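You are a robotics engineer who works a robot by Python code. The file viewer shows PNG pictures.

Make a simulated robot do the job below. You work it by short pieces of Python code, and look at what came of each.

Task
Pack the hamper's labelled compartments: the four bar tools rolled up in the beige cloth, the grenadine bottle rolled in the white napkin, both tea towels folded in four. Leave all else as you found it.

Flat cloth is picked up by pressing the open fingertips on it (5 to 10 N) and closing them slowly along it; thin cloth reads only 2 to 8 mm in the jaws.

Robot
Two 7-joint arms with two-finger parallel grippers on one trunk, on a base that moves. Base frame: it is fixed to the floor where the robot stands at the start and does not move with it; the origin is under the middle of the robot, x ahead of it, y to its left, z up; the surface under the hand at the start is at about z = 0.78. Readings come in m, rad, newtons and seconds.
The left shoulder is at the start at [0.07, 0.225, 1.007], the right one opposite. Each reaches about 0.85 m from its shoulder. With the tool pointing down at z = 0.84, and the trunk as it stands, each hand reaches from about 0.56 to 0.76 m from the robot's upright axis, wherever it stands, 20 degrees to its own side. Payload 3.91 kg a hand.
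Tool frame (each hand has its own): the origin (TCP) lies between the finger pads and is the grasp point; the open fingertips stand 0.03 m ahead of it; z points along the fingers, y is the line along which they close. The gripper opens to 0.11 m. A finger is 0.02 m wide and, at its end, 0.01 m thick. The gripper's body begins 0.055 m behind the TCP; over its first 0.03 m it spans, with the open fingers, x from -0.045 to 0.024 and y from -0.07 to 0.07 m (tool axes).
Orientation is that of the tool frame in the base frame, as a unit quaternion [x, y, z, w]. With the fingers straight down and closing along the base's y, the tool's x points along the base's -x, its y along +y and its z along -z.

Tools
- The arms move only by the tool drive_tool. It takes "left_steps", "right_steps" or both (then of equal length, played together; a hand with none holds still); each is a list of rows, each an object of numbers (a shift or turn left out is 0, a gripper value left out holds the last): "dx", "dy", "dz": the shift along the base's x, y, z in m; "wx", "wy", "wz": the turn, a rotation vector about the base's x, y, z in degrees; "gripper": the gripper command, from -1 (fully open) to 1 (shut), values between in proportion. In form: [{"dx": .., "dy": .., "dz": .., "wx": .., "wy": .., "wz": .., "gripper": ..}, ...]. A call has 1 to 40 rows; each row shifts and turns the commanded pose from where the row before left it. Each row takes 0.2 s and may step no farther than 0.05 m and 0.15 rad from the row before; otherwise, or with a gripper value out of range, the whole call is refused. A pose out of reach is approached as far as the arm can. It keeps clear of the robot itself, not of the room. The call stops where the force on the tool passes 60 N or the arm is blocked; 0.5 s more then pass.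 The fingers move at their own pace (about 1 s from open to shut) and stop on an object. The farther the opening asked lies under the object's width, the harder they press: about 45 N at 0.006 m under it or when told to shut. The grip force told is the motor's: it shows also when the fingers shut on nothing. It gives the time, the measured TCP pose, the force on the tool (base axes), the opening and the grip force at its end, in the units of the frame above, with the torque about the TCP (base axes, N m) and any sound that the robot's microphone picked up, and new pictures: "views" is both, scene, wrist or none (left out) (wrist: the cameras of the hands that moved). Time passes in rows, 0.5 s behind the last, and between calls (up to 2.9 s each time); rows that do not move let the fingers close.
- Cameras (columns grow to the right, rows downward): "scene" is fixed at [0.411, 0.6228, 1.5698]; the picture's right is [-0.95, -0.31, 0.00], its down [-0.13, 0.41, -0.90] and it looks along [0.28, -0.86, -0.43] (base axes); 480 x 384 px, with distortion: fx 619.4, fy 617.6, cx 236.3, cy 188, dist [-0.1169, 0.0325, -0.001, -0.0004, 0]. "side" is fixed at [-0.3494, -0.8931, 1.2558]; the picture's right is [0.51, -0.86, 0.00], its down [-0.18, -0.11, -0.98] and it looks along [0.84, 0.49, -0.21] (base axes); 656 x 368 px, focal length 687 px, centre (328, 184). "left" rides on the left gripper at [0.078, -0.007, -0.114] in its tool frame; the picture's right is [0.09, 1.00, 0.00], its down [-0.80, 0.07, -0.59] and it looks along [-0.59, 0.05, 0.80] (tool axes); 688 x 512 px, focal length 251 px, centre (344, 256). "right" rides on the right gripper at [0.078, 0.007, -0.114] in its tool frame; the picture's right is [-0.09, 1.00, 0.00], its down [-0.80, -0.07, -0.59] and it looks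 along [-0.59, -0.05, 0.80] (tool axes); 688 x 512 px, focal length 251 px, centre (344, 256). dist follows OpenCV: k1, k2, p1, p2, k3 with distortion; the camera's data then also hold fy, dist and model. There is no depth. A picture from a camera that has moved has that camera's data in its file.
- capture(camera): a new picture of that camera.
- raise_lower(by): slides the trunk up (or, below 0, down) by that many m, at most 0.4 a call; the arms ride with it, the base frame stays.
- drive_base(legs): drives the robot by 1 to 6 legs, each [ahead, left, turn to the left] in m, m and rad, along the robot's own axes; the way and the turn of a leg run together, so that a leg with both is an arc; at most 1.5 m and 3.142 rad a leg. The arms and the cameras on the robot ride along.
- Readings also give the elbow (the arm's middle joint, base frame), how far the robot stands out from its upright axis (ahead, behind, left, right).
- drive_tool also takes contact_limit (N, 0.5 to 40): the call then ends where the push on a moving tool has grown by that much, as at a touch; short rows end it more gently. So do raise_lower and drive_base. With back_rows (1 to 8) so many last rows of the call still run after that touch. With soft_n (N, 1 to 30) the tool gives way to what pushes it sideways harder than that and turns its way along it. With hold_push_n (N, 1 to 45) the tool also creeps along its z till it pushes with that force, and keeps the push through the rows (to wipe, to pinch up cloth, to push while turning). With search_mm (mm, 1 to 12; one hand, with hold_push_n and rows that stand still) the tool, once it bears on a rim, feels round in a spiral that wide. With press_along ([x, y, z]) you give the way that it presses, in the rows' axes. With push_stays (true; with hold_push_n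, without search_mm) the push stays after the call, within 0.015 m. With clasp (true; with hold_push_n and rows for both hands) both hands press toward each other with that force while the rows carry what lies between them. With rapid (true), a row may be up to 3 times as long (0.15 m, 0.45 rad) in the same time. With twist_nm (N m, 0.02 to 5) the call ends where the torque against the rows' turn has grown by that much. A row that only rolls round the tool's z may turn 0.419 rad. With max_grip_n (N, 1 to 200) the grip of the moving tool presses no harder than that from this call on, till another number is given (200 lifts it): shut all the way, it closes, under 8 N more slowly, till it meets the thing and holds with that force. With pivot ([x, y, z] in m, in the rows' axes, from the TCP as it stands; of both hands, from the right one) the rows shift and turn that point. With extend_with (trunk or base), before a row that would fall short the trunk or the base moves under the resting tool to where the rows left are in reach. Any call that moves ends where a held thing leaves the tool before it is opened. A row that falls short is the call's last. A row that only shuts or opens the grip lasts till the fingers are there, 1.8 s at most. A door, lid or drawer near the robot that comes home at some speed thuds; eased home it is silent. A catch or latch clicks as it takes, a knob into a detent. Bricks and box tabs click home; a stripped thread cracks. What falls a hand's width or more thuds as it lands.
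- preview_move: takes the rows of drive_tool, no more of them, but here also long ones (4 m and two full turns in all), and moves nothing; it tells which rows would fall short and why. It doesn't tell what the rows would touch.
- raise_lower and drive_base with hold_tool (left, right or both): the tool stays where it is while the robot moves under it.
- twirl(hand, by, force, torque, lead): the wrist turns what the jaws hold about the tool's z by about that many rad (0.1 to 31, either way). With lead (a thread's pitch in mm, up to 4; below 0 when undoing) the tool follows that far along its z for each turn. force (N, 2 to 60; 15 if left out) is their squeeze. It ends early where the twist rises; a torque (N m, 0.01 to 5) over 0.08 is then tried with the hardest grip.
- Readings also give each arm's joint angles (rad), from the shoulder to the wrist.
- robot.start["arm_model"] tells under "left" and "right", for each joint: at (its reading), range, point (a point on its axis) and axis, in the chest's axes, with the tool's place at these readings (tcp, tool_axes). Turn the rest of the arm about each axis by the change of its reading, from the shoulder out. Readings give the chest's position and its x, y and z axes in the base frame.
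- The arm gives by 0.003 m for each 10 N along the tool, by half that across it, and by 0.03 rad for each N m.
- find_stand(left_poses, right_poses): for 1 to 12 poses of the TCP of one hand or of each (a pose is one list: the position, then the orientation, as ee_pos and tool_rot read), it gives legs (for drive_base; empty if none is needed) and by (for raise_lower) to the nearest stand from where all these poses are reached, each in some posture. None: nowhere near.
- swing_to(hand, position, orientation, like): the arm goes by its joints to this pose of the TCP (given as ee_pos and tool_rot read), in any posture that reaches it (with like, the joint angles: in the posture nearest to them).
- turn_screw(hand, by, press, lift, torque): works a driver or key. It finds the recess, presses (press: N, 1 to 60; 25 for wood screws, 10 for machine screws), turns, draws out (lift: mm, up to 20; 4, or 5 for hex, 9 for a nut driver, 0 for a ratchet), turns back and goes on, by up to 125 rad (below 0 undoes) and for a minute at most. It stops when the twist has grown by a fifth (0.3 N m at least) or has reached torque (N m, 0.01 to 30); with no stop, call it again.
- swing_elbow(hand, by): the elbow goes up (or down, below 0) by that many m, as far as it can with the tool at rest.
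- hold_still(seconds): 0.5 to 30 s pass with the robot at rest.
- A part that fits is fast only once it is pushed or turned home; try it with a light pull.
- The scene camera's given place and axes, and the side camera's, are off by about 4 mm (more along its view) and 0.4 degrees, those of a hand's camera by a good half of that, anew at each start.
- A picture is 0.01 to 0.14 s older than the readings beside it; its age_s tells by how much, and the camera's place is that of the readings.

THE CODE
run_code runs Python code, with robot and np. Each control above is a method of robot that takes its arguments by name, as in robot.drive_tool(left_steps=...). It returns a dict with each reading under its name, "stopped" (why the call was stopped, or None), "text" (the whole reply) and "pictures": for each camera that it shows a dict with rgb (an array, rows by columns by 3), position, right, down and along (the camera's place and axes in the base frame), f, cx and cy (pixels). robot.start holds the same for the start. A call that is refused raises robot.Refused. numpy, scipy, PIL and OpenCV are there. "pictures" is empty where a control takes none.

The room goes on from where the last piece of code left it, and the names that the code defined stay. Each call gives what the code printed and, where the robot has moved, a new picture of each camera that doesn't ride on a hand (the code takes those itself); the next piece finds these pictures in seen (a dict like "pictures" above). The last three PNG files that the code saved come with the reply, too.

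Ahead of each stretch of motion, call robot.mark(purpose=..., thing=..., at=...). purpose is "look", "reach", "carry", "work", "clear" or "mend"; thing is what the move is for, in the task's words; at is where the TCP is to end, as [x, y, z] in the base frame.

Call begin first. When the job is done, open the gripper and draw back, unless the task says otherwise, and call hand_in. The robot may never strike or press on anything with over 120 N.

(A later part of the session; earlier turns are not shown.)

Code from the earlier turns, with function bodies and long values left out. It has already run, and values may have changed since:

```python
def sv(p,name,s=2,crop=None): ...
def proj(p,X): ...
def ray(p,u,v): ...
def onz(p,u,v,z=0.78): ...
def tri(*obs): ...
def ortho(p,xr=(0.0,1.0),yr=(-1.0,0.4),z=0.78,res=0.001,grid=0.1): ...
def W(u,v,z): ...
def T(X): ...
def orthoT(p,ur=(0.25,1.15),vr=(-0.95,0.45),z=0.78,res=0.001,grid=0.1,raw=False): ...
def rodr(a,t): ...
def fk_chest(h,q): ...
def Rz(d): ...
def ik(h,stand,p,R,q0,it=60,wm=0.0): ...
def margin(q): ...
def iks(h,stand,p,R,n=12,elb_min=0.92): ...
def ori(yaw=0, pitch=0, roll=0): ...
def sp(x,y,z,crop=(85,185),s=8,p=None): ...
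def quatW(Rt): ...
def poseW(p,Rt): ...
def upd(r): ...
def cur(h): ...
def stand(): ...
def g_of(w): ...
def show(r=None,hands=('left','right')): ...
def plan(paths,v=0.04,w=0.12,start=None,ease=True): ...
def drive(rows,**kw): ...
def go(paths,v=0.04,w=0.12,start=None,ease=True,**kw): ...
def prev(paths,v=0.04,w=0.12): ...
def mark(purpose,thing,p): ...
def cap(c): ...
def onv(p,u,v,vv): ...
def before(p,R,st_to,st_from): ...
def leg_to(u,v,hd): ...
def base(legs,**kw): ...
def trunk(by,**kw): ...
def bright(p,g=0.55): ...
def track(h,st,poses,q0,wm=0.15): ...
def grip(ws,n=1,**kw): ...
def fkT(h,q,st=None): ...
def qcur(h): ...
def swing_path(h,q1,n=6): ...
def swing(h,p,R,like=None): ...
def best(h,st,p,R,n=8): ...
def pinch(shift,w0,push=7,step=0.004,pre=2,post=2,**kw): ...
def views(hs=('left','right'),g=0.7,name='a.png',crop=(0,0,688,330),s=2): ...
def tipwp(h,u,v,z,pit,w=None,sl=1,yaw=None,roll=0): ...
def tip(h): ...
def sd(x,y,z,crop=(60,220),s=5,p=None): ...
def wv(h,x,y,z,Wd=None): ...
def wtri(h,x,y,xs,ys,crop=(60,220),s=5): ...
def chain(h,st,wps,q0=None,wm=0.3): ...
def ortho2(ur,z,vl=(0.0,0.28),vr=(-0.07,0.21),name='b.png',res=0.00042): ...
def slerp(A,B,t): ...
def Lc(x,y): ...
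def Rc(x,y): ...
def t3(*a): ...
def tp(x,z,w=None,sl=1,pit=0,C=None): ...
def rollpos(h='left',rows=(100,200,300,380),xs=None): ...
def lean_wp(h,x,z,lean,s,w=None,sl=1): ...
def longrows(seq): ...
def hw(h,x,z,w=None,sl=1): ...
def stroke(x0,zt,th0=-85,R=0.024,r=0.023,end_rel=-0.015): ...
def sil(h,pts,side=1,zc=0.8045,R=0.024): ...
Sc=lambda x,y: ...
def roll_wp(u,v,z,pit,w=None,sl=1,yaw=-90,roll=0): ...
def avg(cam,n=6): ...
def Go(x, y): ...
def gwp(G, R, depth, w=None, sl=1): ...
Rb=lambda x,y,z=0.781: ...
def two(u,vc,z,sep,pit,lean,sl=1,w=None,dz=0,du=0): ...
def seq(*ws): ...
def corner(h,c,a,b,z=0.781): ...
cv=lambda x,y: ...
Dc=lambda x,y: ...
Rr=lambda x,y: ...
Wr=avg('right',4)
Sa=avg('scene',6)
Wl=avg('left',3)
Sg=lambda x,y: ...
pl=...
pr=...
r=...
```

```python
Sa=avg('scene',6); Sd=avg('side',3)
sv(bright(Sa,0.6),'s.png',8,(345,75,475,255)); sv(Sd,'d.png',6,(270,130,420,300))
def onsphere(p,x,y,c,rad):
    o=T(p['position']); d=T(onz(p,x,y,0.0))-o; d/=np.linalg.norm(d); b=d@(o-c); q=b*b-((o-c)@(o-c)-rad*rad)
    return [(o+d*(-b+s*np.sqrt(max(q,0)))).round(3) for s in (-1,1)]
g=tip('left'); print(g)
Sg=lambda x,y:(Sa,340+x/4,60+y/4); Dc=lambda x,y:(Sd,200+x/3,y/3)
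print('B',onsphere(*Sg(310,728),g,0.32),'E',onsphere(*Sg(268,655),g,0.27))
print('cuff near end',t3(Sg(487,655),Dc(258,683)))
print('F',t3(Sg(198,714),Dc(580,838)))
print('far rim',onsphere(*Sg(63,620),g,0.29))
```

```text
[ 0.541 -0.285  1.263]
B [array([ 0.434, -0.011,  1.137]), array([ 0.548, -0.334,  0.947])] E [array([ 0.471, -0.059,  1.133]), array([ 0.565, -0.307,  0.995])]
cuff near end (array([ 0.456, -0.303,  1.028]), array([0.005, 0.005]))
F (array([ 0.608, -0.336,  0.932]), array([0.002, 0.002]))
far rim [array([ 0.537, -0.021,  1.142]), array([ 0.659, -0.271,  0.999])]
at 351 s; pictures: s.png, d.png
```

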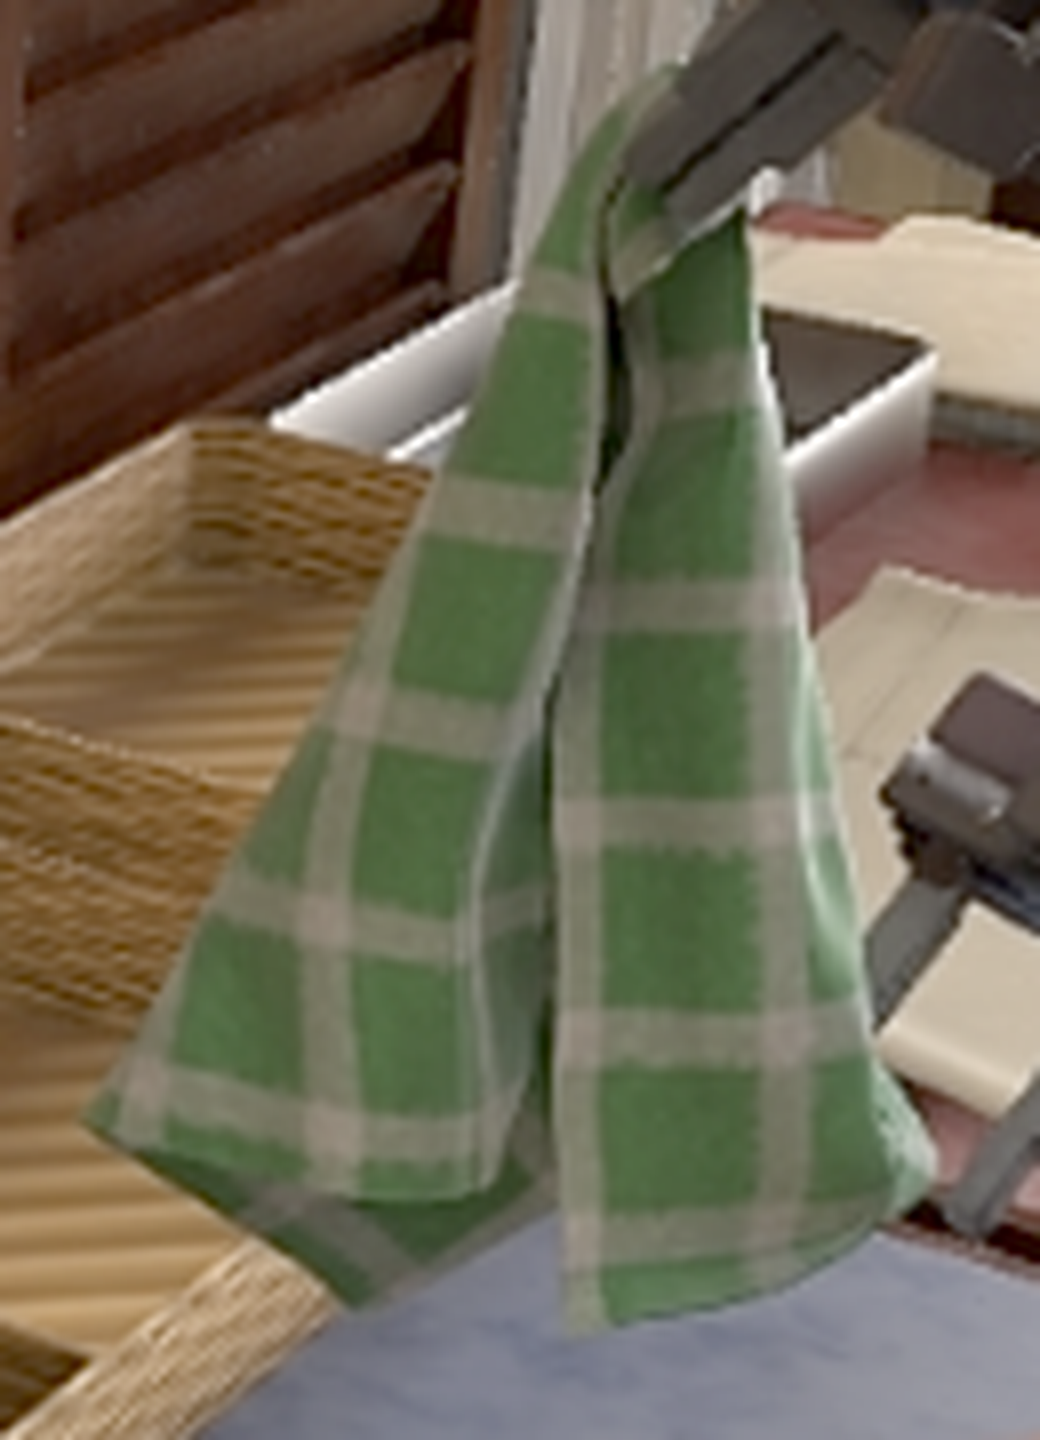

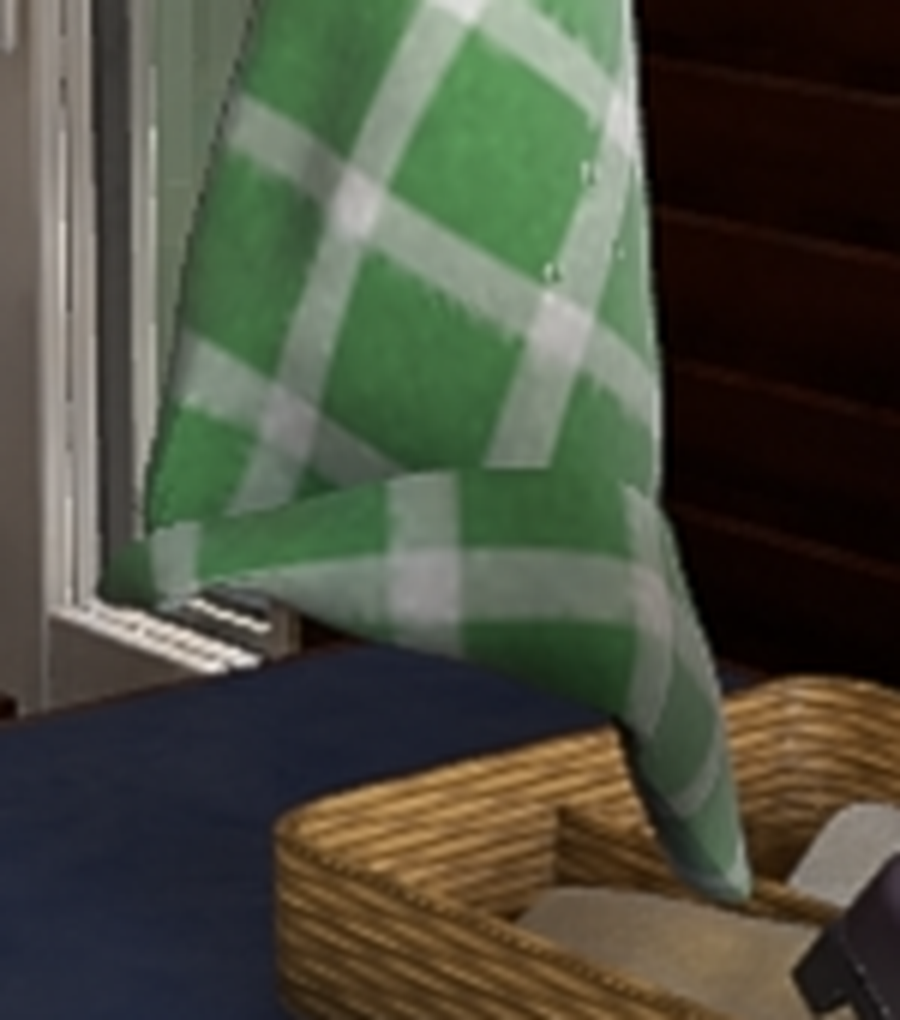

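```python
pl=[gwp((0.475,-0.315,1.21),ori(-40,30,-14),0.01),gwp((0.44,-0.345,1.13),ori(0,22,0),0.01),gwp((0.465,-0.33,1.06),ori(5,20,0),0.01,None,1.3),gwp((0.535,-0.285,0.995),ori(5,20,0),0.01,None,1.3),gwp((0.595,-0.245,0.94),ori(5,20,0),0.01,None,1.3)]
pr=[tipwp('right',0.49,-0.55,0.94,12,0.045,yaw=60,roll=25),tipwp('right',0.45,-0.58,0.93,10,0.045,yaw=30,roll=10),tipwp('right',0.445,-0.57,0.925,10,0.045,yaw=22,roll=8),tipwp('right',0.44,-0.52,0.91,8,0.045,yaw=10,roll=5),tipwp('right',0.44,-0.46,0.89,6,0.045,yaw=0,roll=3)]
r=prev({'left':pl,'right':pr},w=0.13)
```

```text
rows 22
left hand would fall short: row 10, 11, 12 (row 10: joint 5, 7 at its end (1 is at the shoulder); short by 0.009 m and 0.052 rad; another posture of the arm reaches the last pose; with extend_with the robot looks for a place from which the rows are in reach)
at 351 s; pictures: scene, side
```

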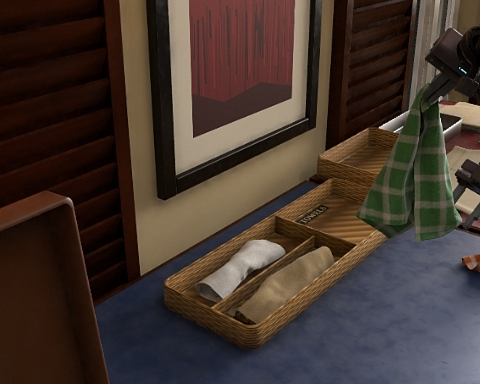

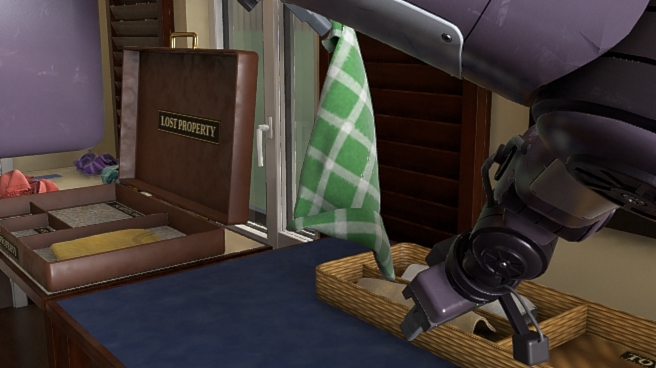

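```python
for y2,p2,r2 in ((-10,22,-10),(-15,22,-12),(-20,20,-12),(-10,15,-15)):
    pl=[gwp((0.48,-0.315,1.215),ori(-50,30,-20),0.01),gwp((0.445,-0.34,1.145),ori(y2,p2,r2),0.01)]
    r=prev({'left':pl,'right':pr[:2]},w=0.13)
    if 'every row' in r['text']: print(y2,p2,r2); break
if 'every row' in r['text']:
    mark('mend','green tea towel',pl[-1][0])
    r=go({'left':pl,'right':pr[:2]},w=0.13)
    Wv=views(); S=cap('scene'); Sd=cap('side')
    sv(bright(S,0.6),'s.png',5,(360,130,480,360)); sv(Sd,'d.png',3,(180,40,500,368))
```

```text
rows 12
left hand would fall short: row 11, 12 (row 11: joint 5, 7 at its end (1 is at the shoulder); short by 0.006 m and 0.052 rad; another posture of the arm reaches the last pose; with extend_with the robot looks for a place from which the rows are in reach)
rows 12
every row is in reach
-15 22 -12
left p [ 0.438 -0.337  1.163] z [ 0.374 -0.191 -0.907] y [ 0.241  0.965 -0.104] F [-2.7 -1.7  1.4] w 0.0018 g 45.2 q [ 1.79  0.62 -1.58  2.29 -1.39 -0.19  3.02] elb [ 0.356 -0.     1.413]
right p [ 0.445 -0.585  0.96 ] z [ 0.179  0.176 -0.968] y [-0.496  0.866  0.066] F [-1.7  0.6 -0.4] w 0.0465 g 0.1 q [ 0.87  1.08 -1.26  2.02 -1.13 -0.43  1.8 ] elb [ 0.231 -0.864  1.26 ]
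stand [ 0.041 -0.385  0.118  1.357] t 354.0
  >> left joints allow a turn about the tool's z of: [6.109, 0.0] | right joints allow a turn about the tool's z of: [1.222, -4.887]
at 355 s; pictures: scene, side, a.png, s.png, d.png
```

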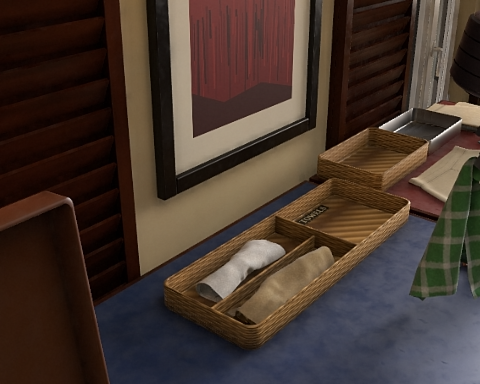

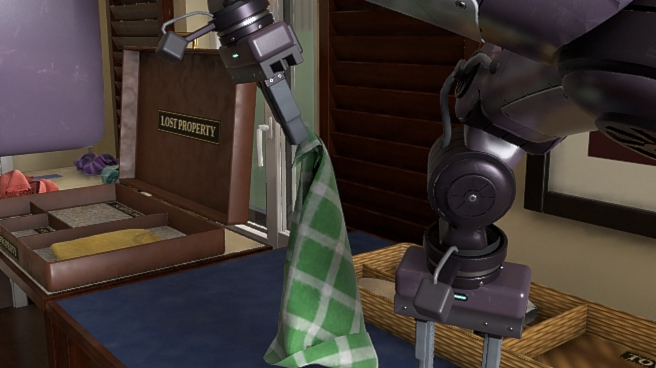

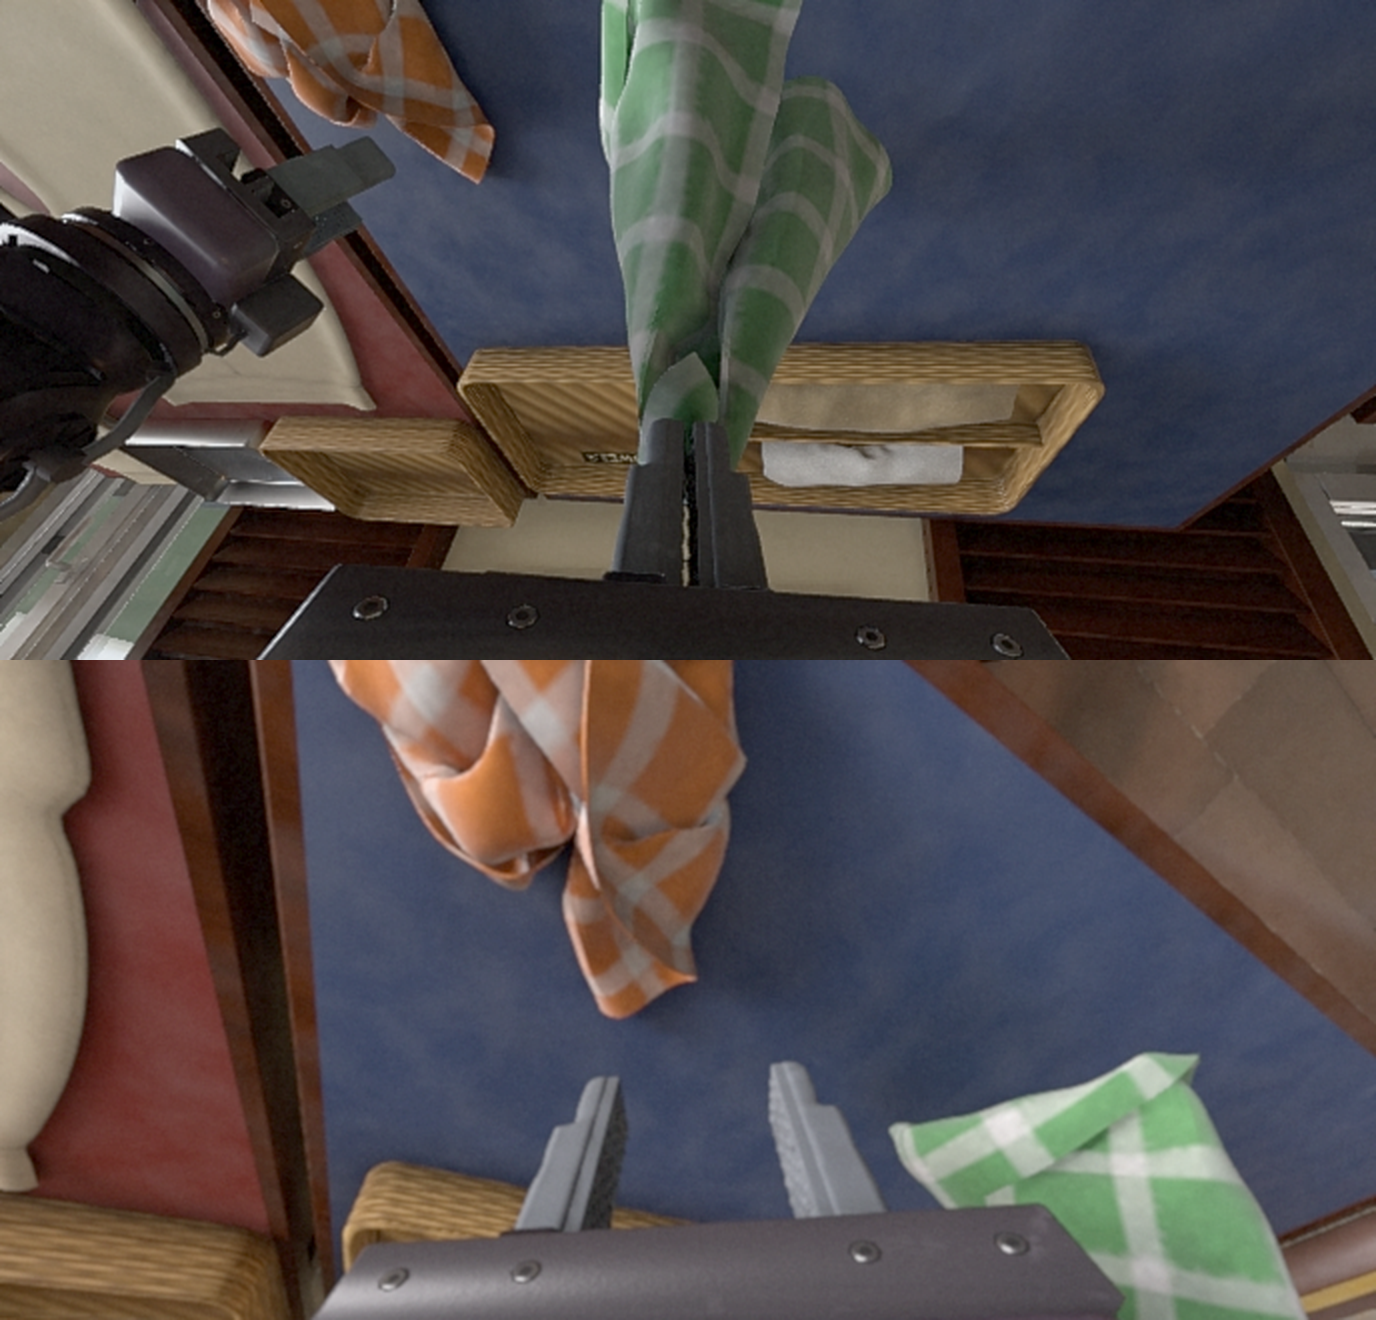

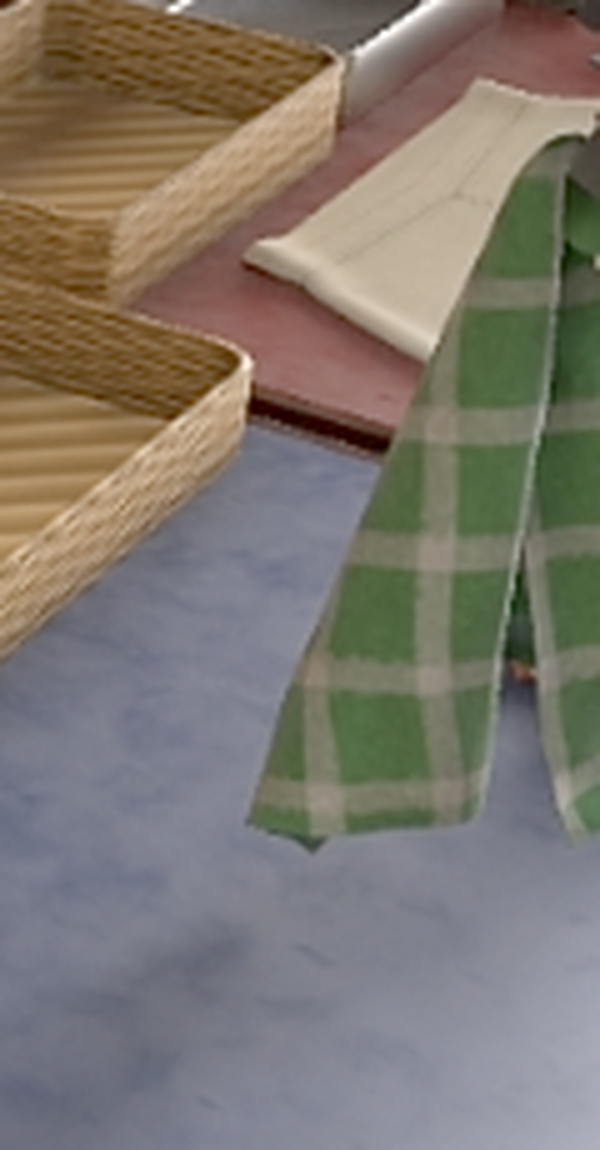

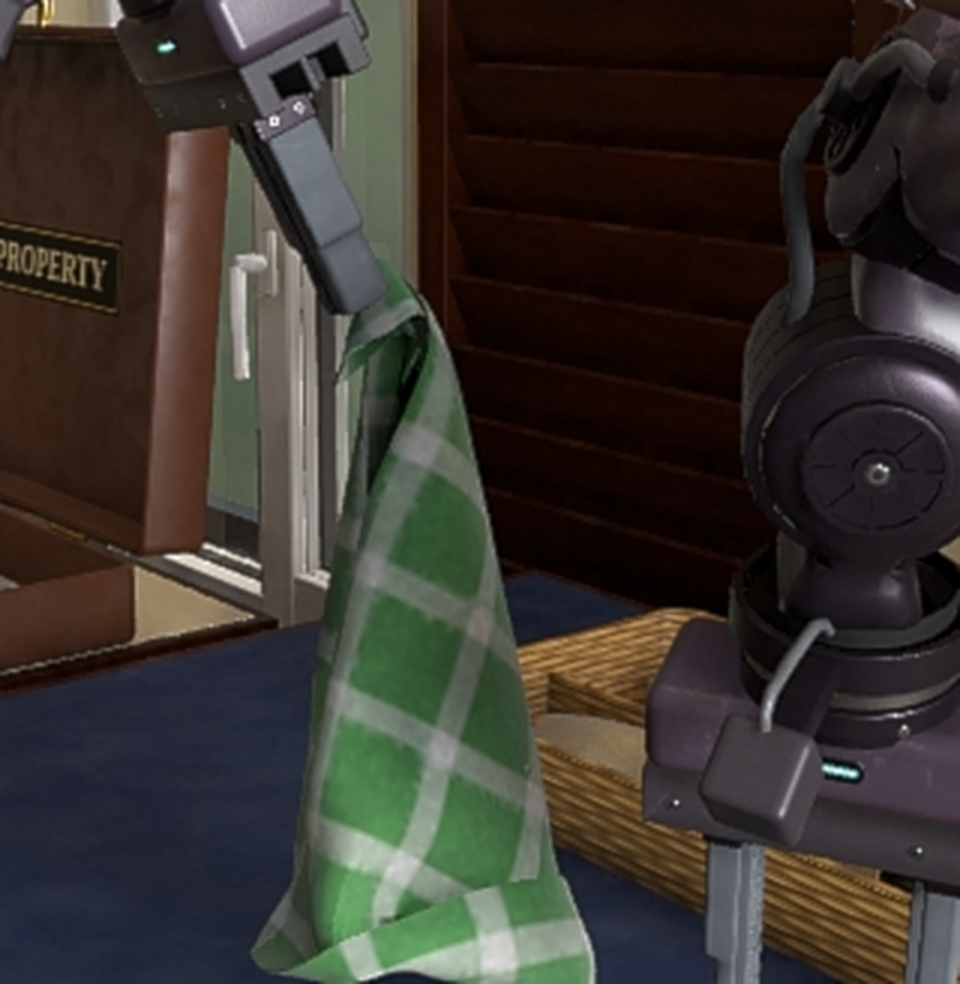

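```python
g=tip('left'); print(g, 'B',onsphere(S,360+577/5,130+842/5,g,0.272)[1],'E',onsphere(S,360+480/5,130+820/5,g,0.235)[1])
print('F',t3((S,360+315/5,130+852/5),(Wv['right'],893/2,(1128-660)/2)))
pl=[gwp((0.45,-0.335,1.11),ori(-15,21,-11),0.01,None,1.3),gwp((0.475,-0.355,1.055),ori(-12,20,-10),0.01,None,1.3),gwp((0.525,-0.39,1.0),ori(-10,18,-10),0.01,None,1.4),gwp((0.585,-0.375,0.95),ori(-10,18,-8),0.01,None,1.4),gwp((0.62,-0.30,0.915),ori(-10,18,-8),0.01,None,1.4)]
r=prev({'left':pl})
if 'every row' in r['text']:
    mark('mend','green tea towel',pl[-1][0])
    r=go({'left':pl})
    Wv=views(); S=cap('scene')
    sv(bright(S,0.6),'s.png',6,(320,200,480,384))
```

```text
[ 0.449 -0.343  1.136] B [ 0.414 -0.334  0.867] E [ 0.422 -0.218  0.939]
F (array([ 0.526, -0.361,  0.798]), array([0., 0.]))
rows 15
every row is in reach
left p [ 0.614 -0.296  0.933] z [ 0.31  -0.134 -0.941] y [ 0.169  0.982 -0.085] F [-1.3 -1.6  0.6] w 0.0018 g 45.5 q [ 1.43  0.44 -1.95  1.39 -0.81 -0.22  2.34] elb [ 0.382 -0.047  1.312]
stand [ 0.042 -0.385  0.118  1.357] t 359.3
  >> left joints allow a turn about the tool's z of: [5.76, -2.967]
at 359 s; pictures: scene, side, a.png, s.png
```

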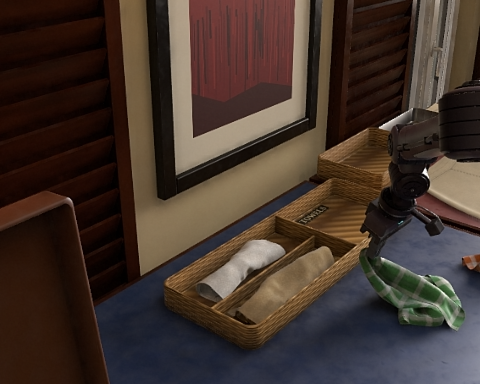

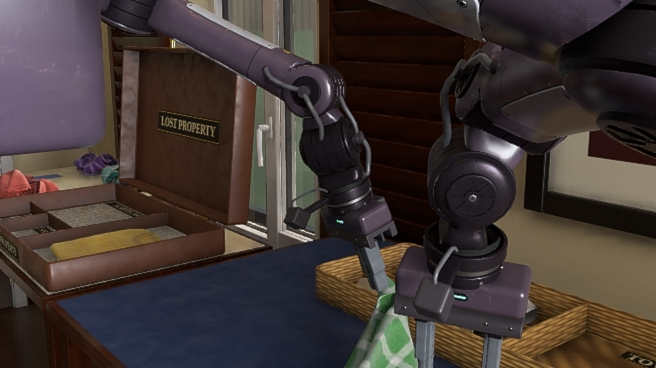

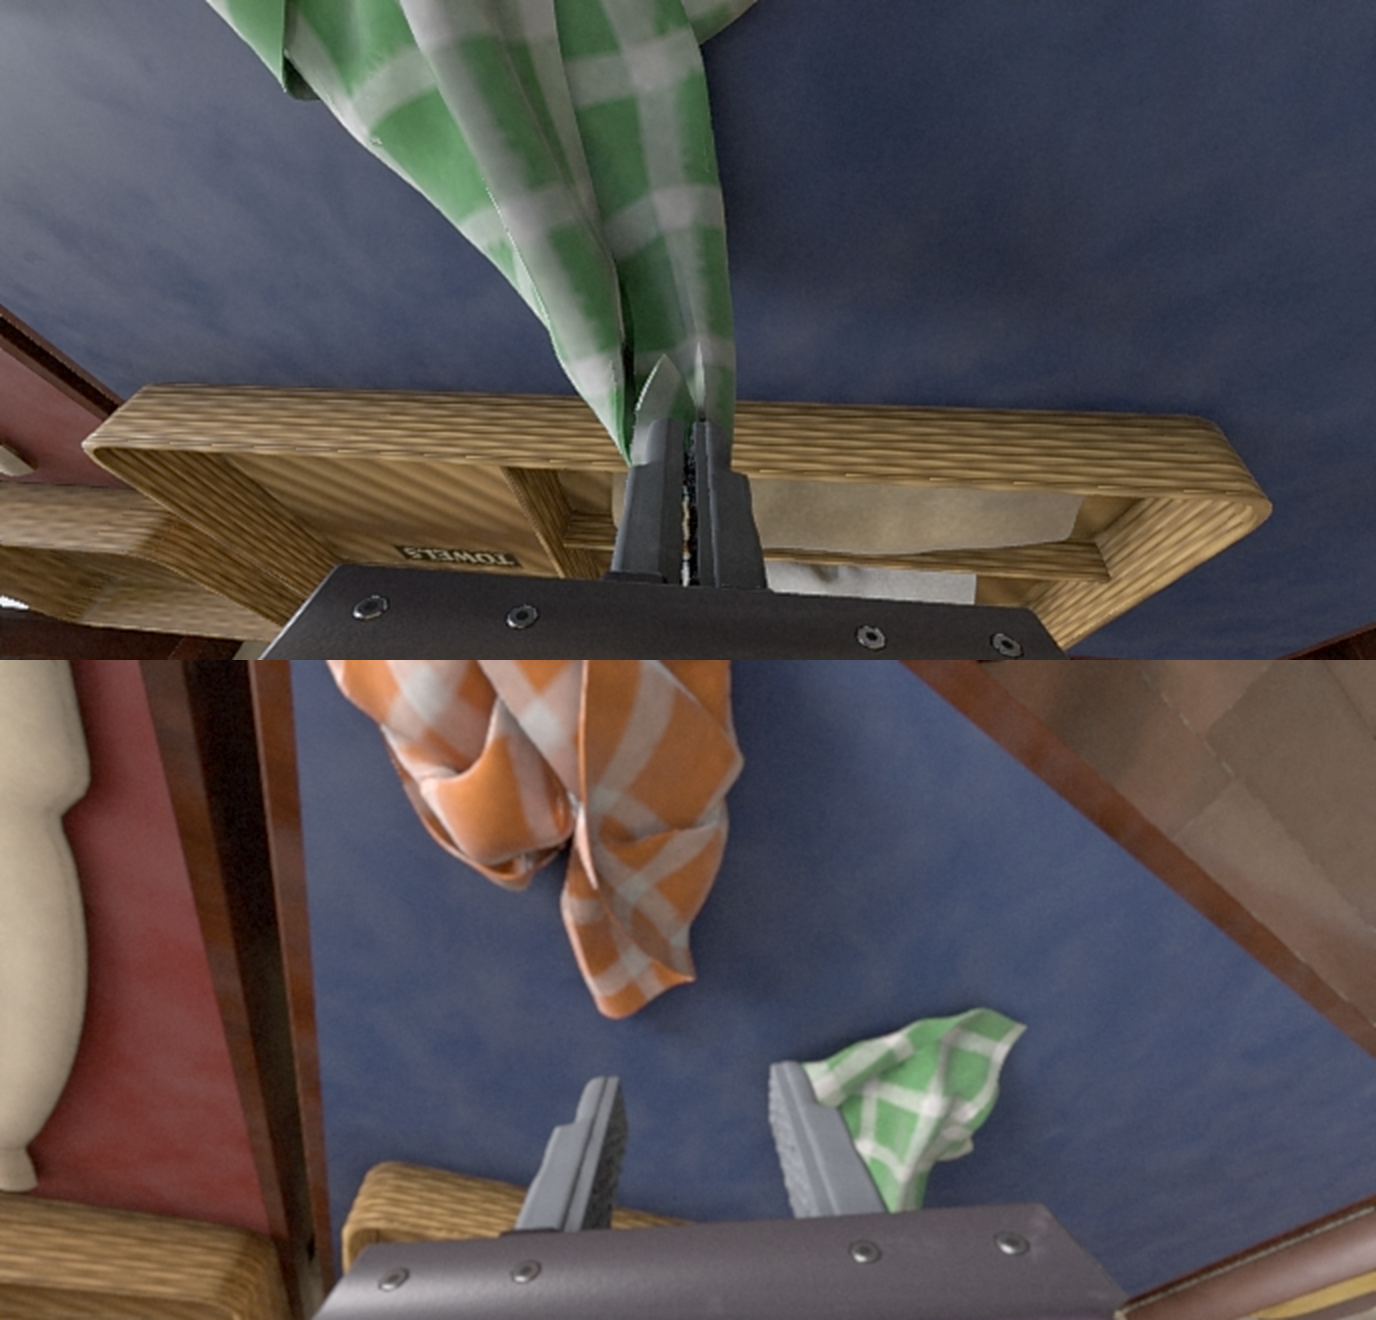

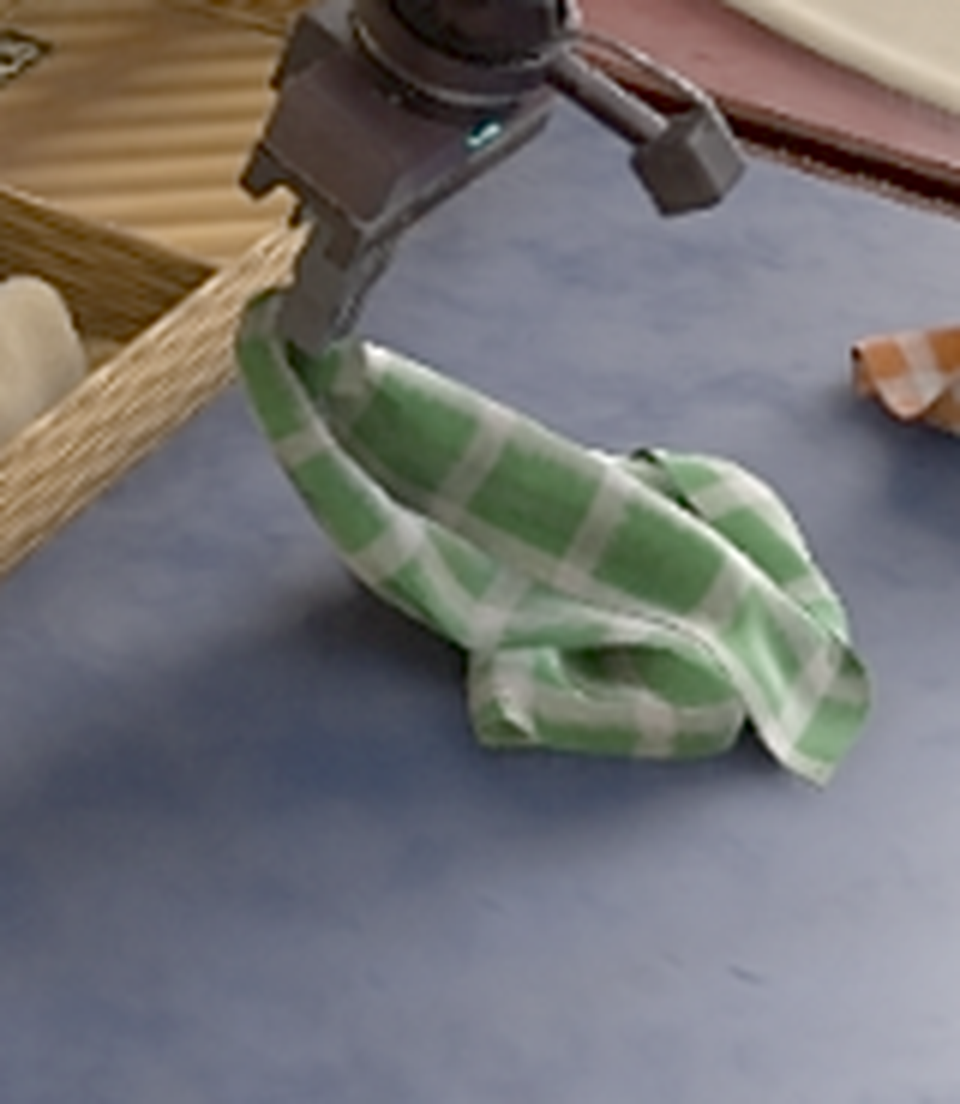

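```python
Sg=lambda x,y:(S,320+x/6,200+y/6); Rr=lambda x,y:(Wv['right'],x/2,(y-660)/2)
print('B',t3(Sg(822,785),Rr(1027,1027)))
print('edge2',t3(Sg(872,695),Rr(985,1008)))
print('cross',t3(Sg(790,740),Rr(1005,1045)))
sv(Wv['right'],'b.png',8,(390,160,530,285))
```

```text
B (array([ 0.431, -0.324,  0.783]), array([0.003, 0.003]))
edge2 (array([ 0.431, -0.372,  0.791]), array([0.005, 0.005]))
cross (array([ 0.446, -0.333,  0.789]), array([0.004, 0.004]))
at 359 s; pictures: b.png
```

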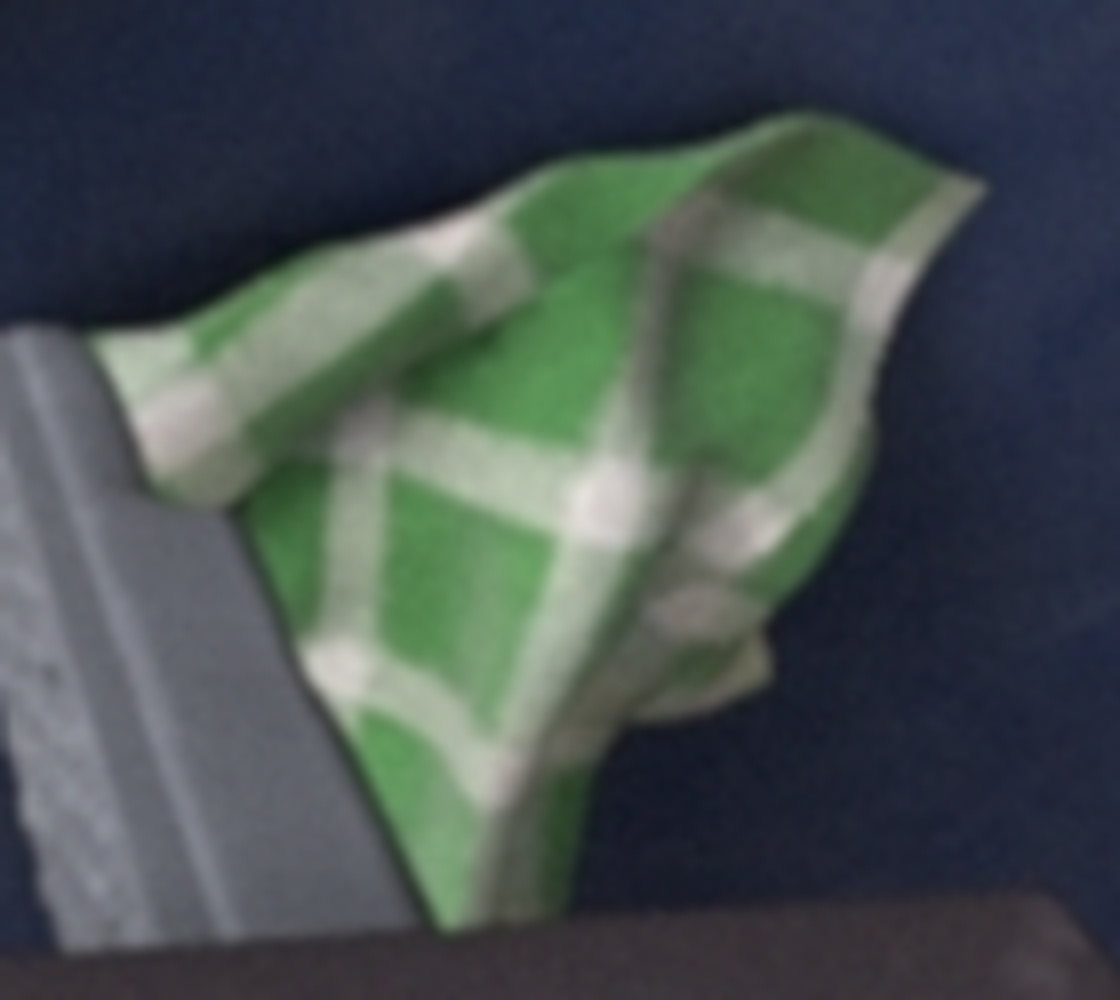

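```python
Bn=np.array([0.426,-0.327,0.783]); dg=np.array([0.707,-0.707,0]); Q=Bn+0.028*dg
pl=[gwp((0.615,-0.29,0.912),ori(-35,17,-9),0.01),gwp((0.61,-0.275,0.91),ori(-60,16,-12),0.01)]
pr=[tipwp('right',0.44,-0.45,0.885,6,0.04,yaw=40,roll=6),tipwp('right',Q[0]-0.005,Q[1]-0.005,0.835,2,0.04,yaw=45,roll=2)]
r=prev({'left':pl,'right':pr})
if 'every row' in r['text']:
    mark('reach','green tea towel',tipwp('right',Q[0],Q[1],0.7835,0,yaw=45)[0])
    r=go({'left':pl,'right':pr})
    Wv=views(('right',),crop=(200,60,520,300),s=4); S=cap('scene')
    sv(bright(S,0.6),'s.png',6,(320,200,480,384))
```

```text
rows 10
every row is in reach
left p [ 0.604 -0.271  0.929] z [ 0.273 -0.199 -0.941] y [0.831 0.541 0.127] F [-0.8  0.8  0.7] w 0.0018 g 44.5 q [ 1.54  0.5  -2.13  1.47 -0.67 -0.09  1.53] elb [ 0.378 -0.03   1.335]
right p [ 0.44  -0.353  0.864] z [ 0.032  0.032 -0.999] y [-0.702  0.712  0.   ] F [-0.8  0.9  0.2] w 0.0395 g 0.1 q [ 0.97  0.16 -1.54  1.34 -1.29 -0.57  1.87] elb [ 0.353 -0.637  1.184]
stand [ 0.042 -0.383  0.118  1.353] t 362.5
  >> left joints allow a turn about the tool's z of: [4.712, -3.665] | right joints allow a turn about the tool's z of: [3.84, -5.411]
at 363 s; pictures: scene, side, a.png, s.png
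```

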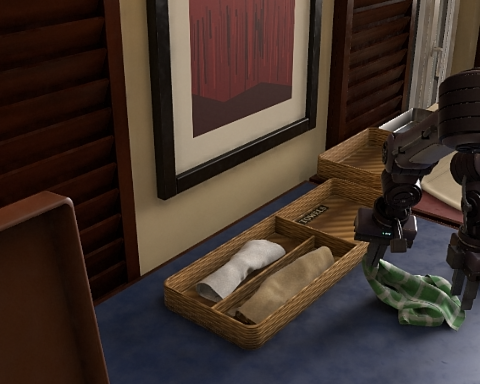

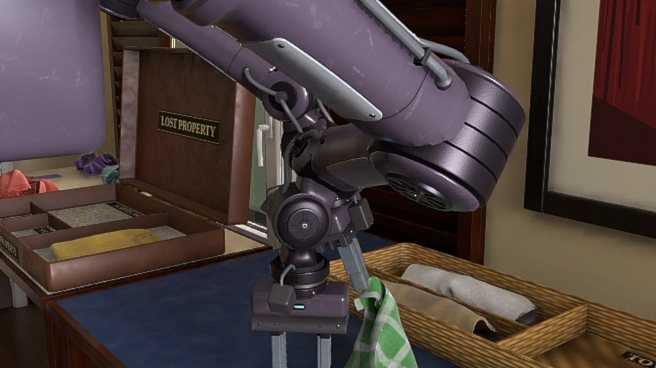

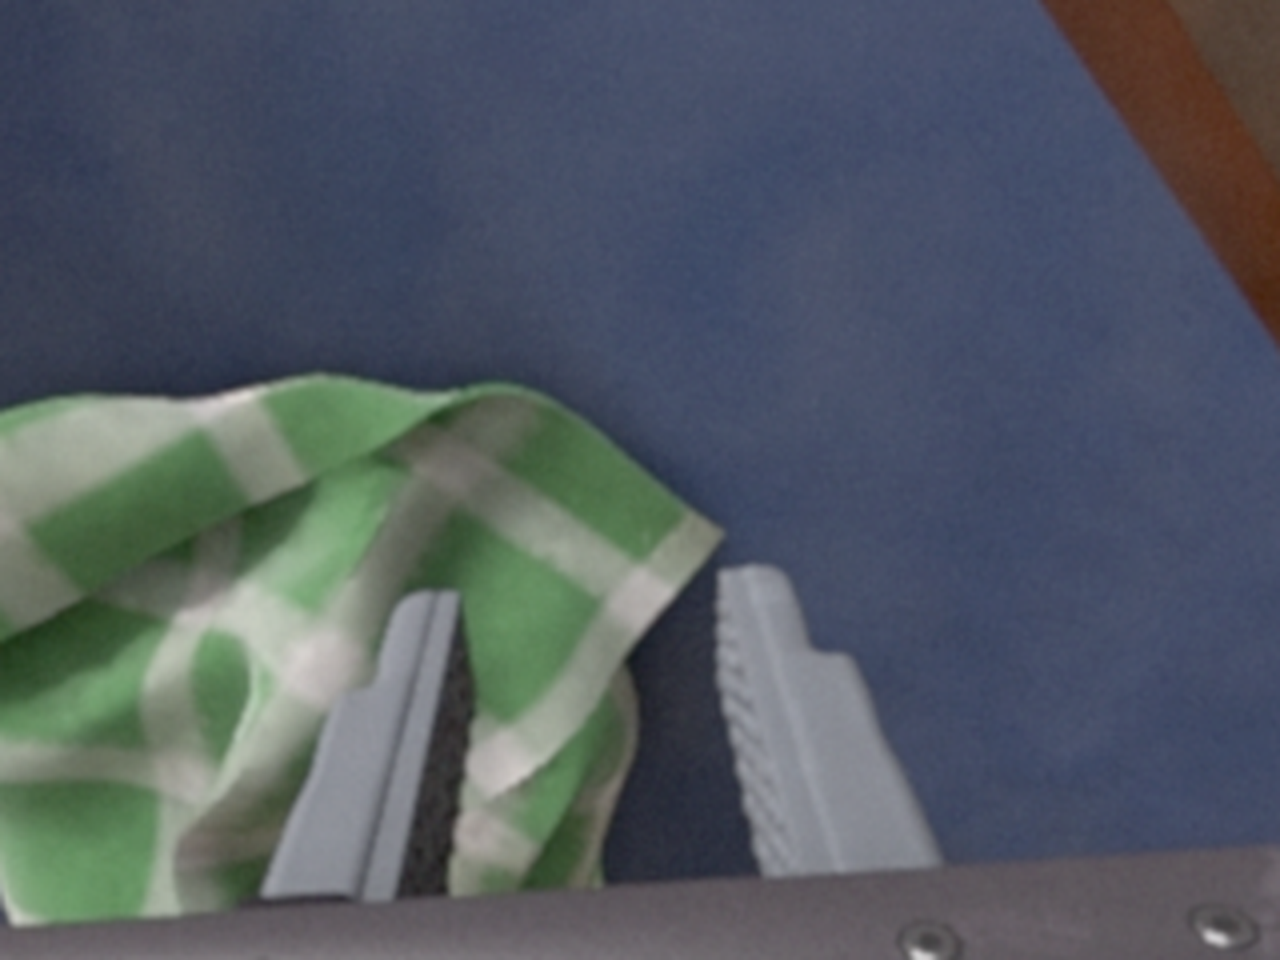

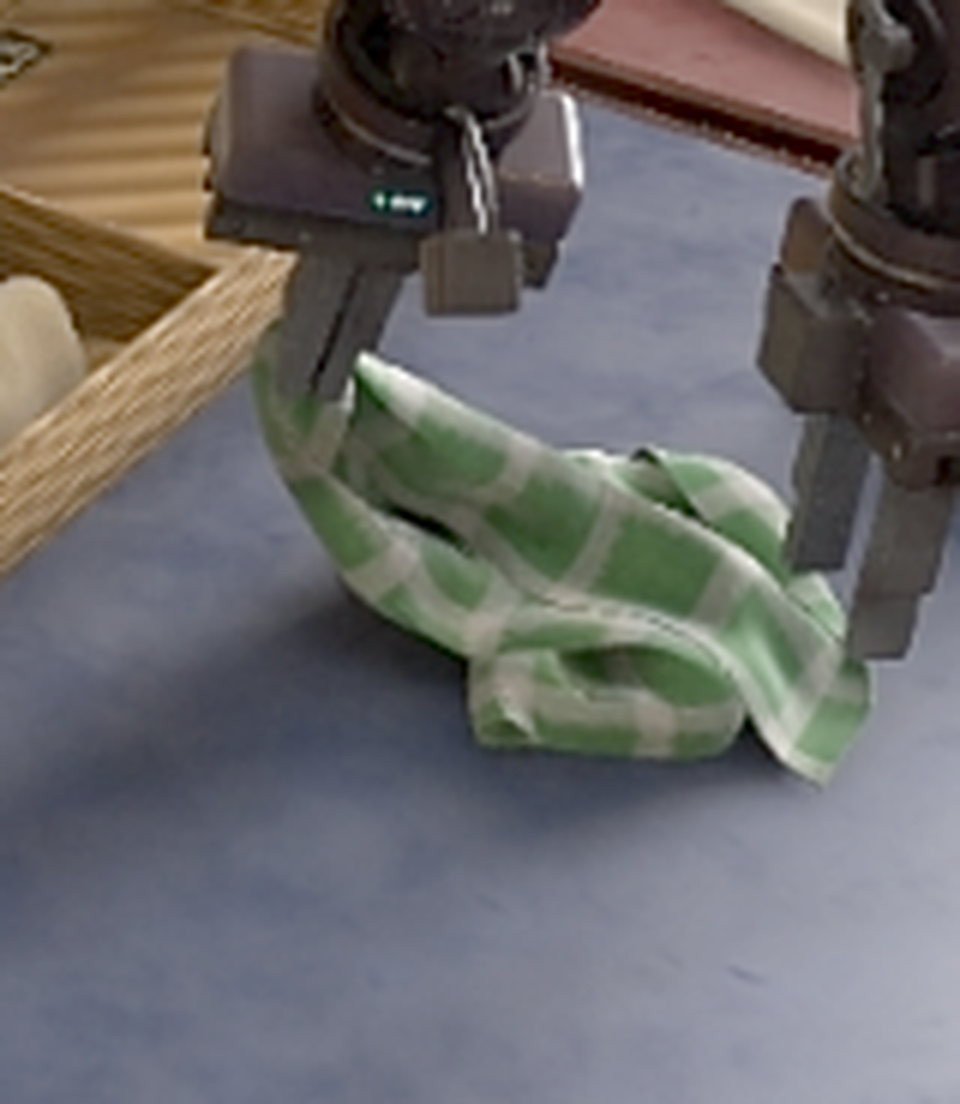

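```python
cv=lambda x,y:(2*(200+x/4),2*(60+y/4))
Bn,dg,ang=corner('right',cv(724,533),cv(640,632),cv(590,425),z=0.782)
lat=np.array([dg[1],-dg[0],0])
Q=Bn+0.027*dg+0.003*lat; yw=ang+90; print(Q,yw)
r=go({'right':[tipwp('right',Q[0],Q[1],0.80,0,0.04,1.3,yaw=yw),tipwp('right',Q[0],Q[1],0.7835,0,0.04,3,yaw=yw)]})
mark('work','green tea towel',cur('right')[0])
r=pinch({'right':(0,0,0)},0.04,push=7,step=0.004)
Wv=views(('right',),crop=(200,60,520,300),s=4)
```

```text
corner [ 0.426 -0.325  0.782] edges [np.float64(4.5), np.float64(-89.2)] diag -42.3
[ 0.444 -0.345  0.782] 47.6526185080628
right p [ 0.444 -0.345  0.814] z [-0.001 -0.003 -1.   ] y [-0.74   0.672 -0.001] F [-1.1  0.3  1.2] w 0.0395 g 0.0 q [ 0.93  0.05 -1.6   1.09 -1.19 -0.53  1.69] elb [ 0.346 -0.604  1.173]
stand [ 0.042 -0.383  0.118  1.353] t 363.8
  >> right joints allow a turn about the tool's z of: [3.316, -5.411]
right p [ 0.445 -0.345  0.813] z [ 0.006  0.002 -1.   ] y [-0.739  0.674 -0.003] F [-2.4 -0.7  7.6] w 0.0018 g 44.7 q [ 0.93  0.05 -1.6   1.09 -1.18 -0.54  1.68] elb [ 0.346 -0.605  1.172]
stand [ 0.041 -0.383  0.118  1.353] t 368.4
  >> right joints allow a turn about the tool's z of: [3.316, -5.236]
at 368 s; pictures: scene, side, a.png
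```

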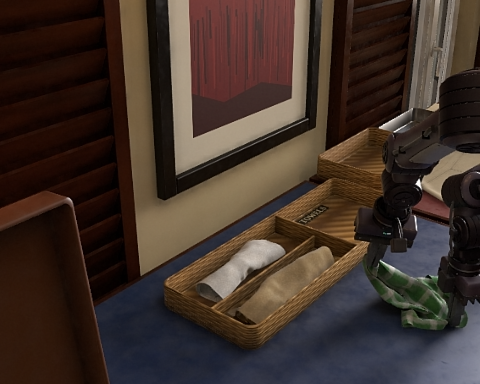

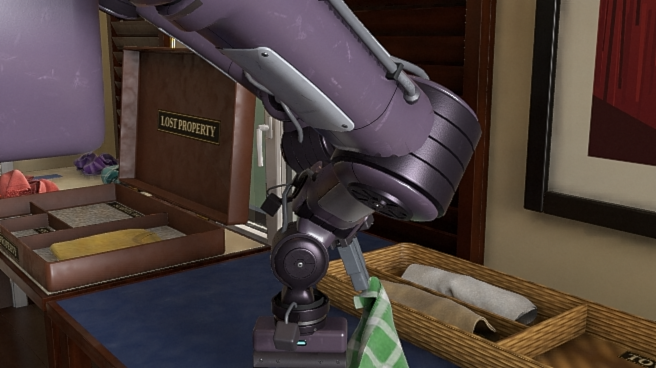

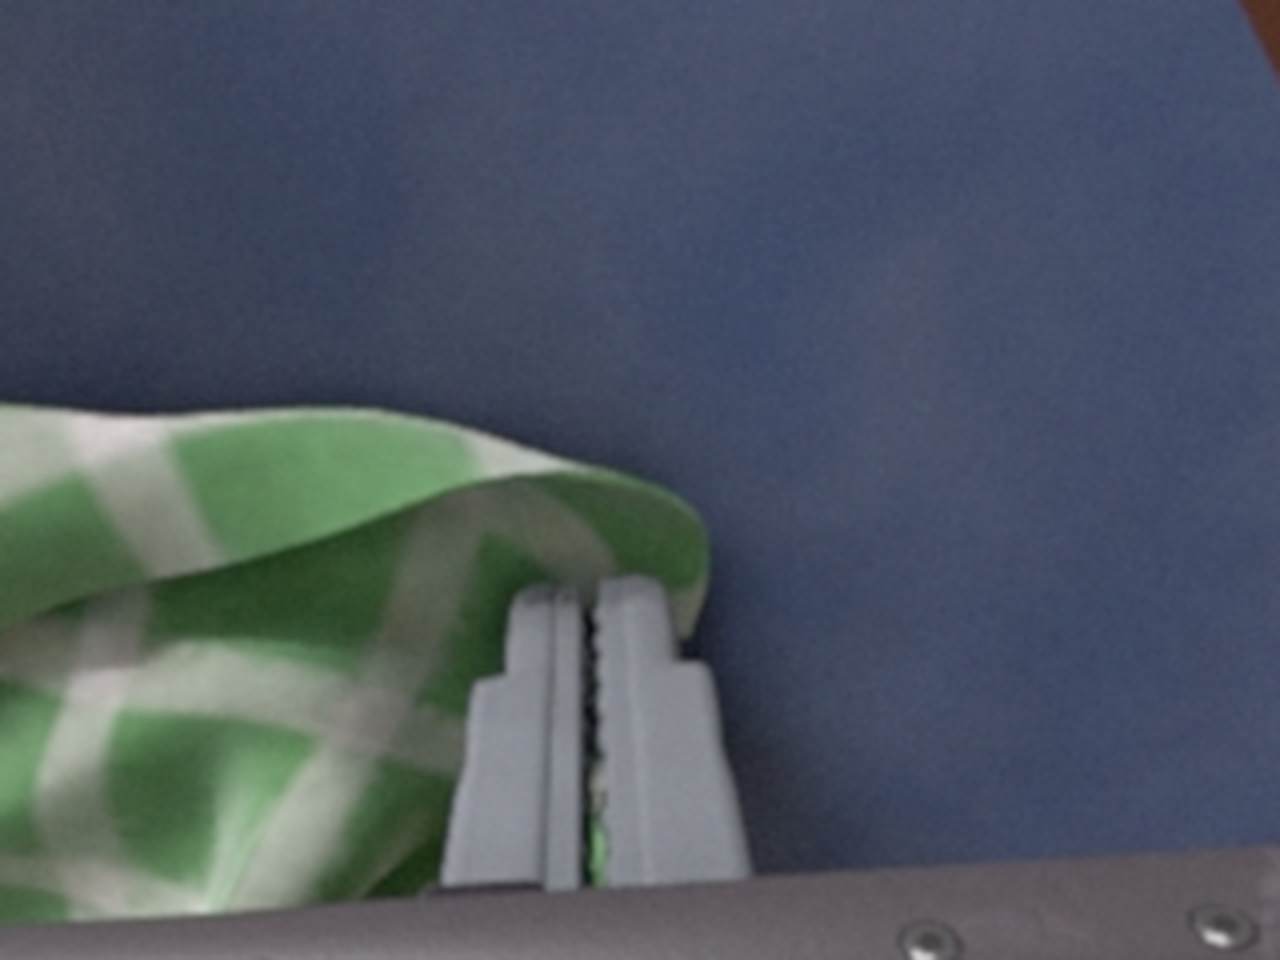

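```python
w0={'left':gwp((0.60,-0.265,0.92),ori(-66,17,-14),0.01),'right':gwp((0.446,-0.355,0.83),ori(52,3,3),0.008)}
w1={'left':gwp((0.54,-0.22,1.0),ori(-80,22,-20),0.01),'right':gwp((0.465,-0.43,0.975),ori(74,16,16),0.008)}
P1=seq(w0,w1,two(0.485,-0.33,1.12,0.28,30,28))
r=prev(P1,w=0.13)
if 'every row' in r['text']:
    mark('work','green tea towel',P1['right'][-1][0])
    r=go(P1,w=0.13)
    Wv=views(); S=cap('scene'); Sd=cap('side')
    sv(bright(S,0.6),'s.png',5,(380,130,480,350)); sv(Sd,'d.png',3.5,(200,60,480,368))
```

```text
rows 11
every row is in reach
left p [ 0.475 -0.182  1.135] z [ 0.498 -0.41  -0.764] y [0.867 0.238 0.438] F [-0.9 -0.2  0.8] w 0.0018 g 44.7 q [ 1.97  1.49 -2.04  2.37 -0.8  -0.14  0.94] elb [0.15  0.139 1.36 ]
right p [ 0.473 -0.479  1.135] z [ 0.498  0.401 -0.769] y [-0.867  0.23  -0.441] F [-3.7  0.2 -1. ] w 0.0018 g 45.0 q [ 1.27  1.07 -1.28  2.36 -1.06 -0.44  1.23] elb [ 0.261 -0.863  1.311]
stand [ 0.04  -0.383  0.118  1.353] t 371.2
  >> left joints allow a turn about the tool's z of: [3.84, -1.92] | right joints allow a turn about the tool's z of: [1.745, -4.189]
at 372 s; pictures: scene, side, a.png, s.png, d.png
```

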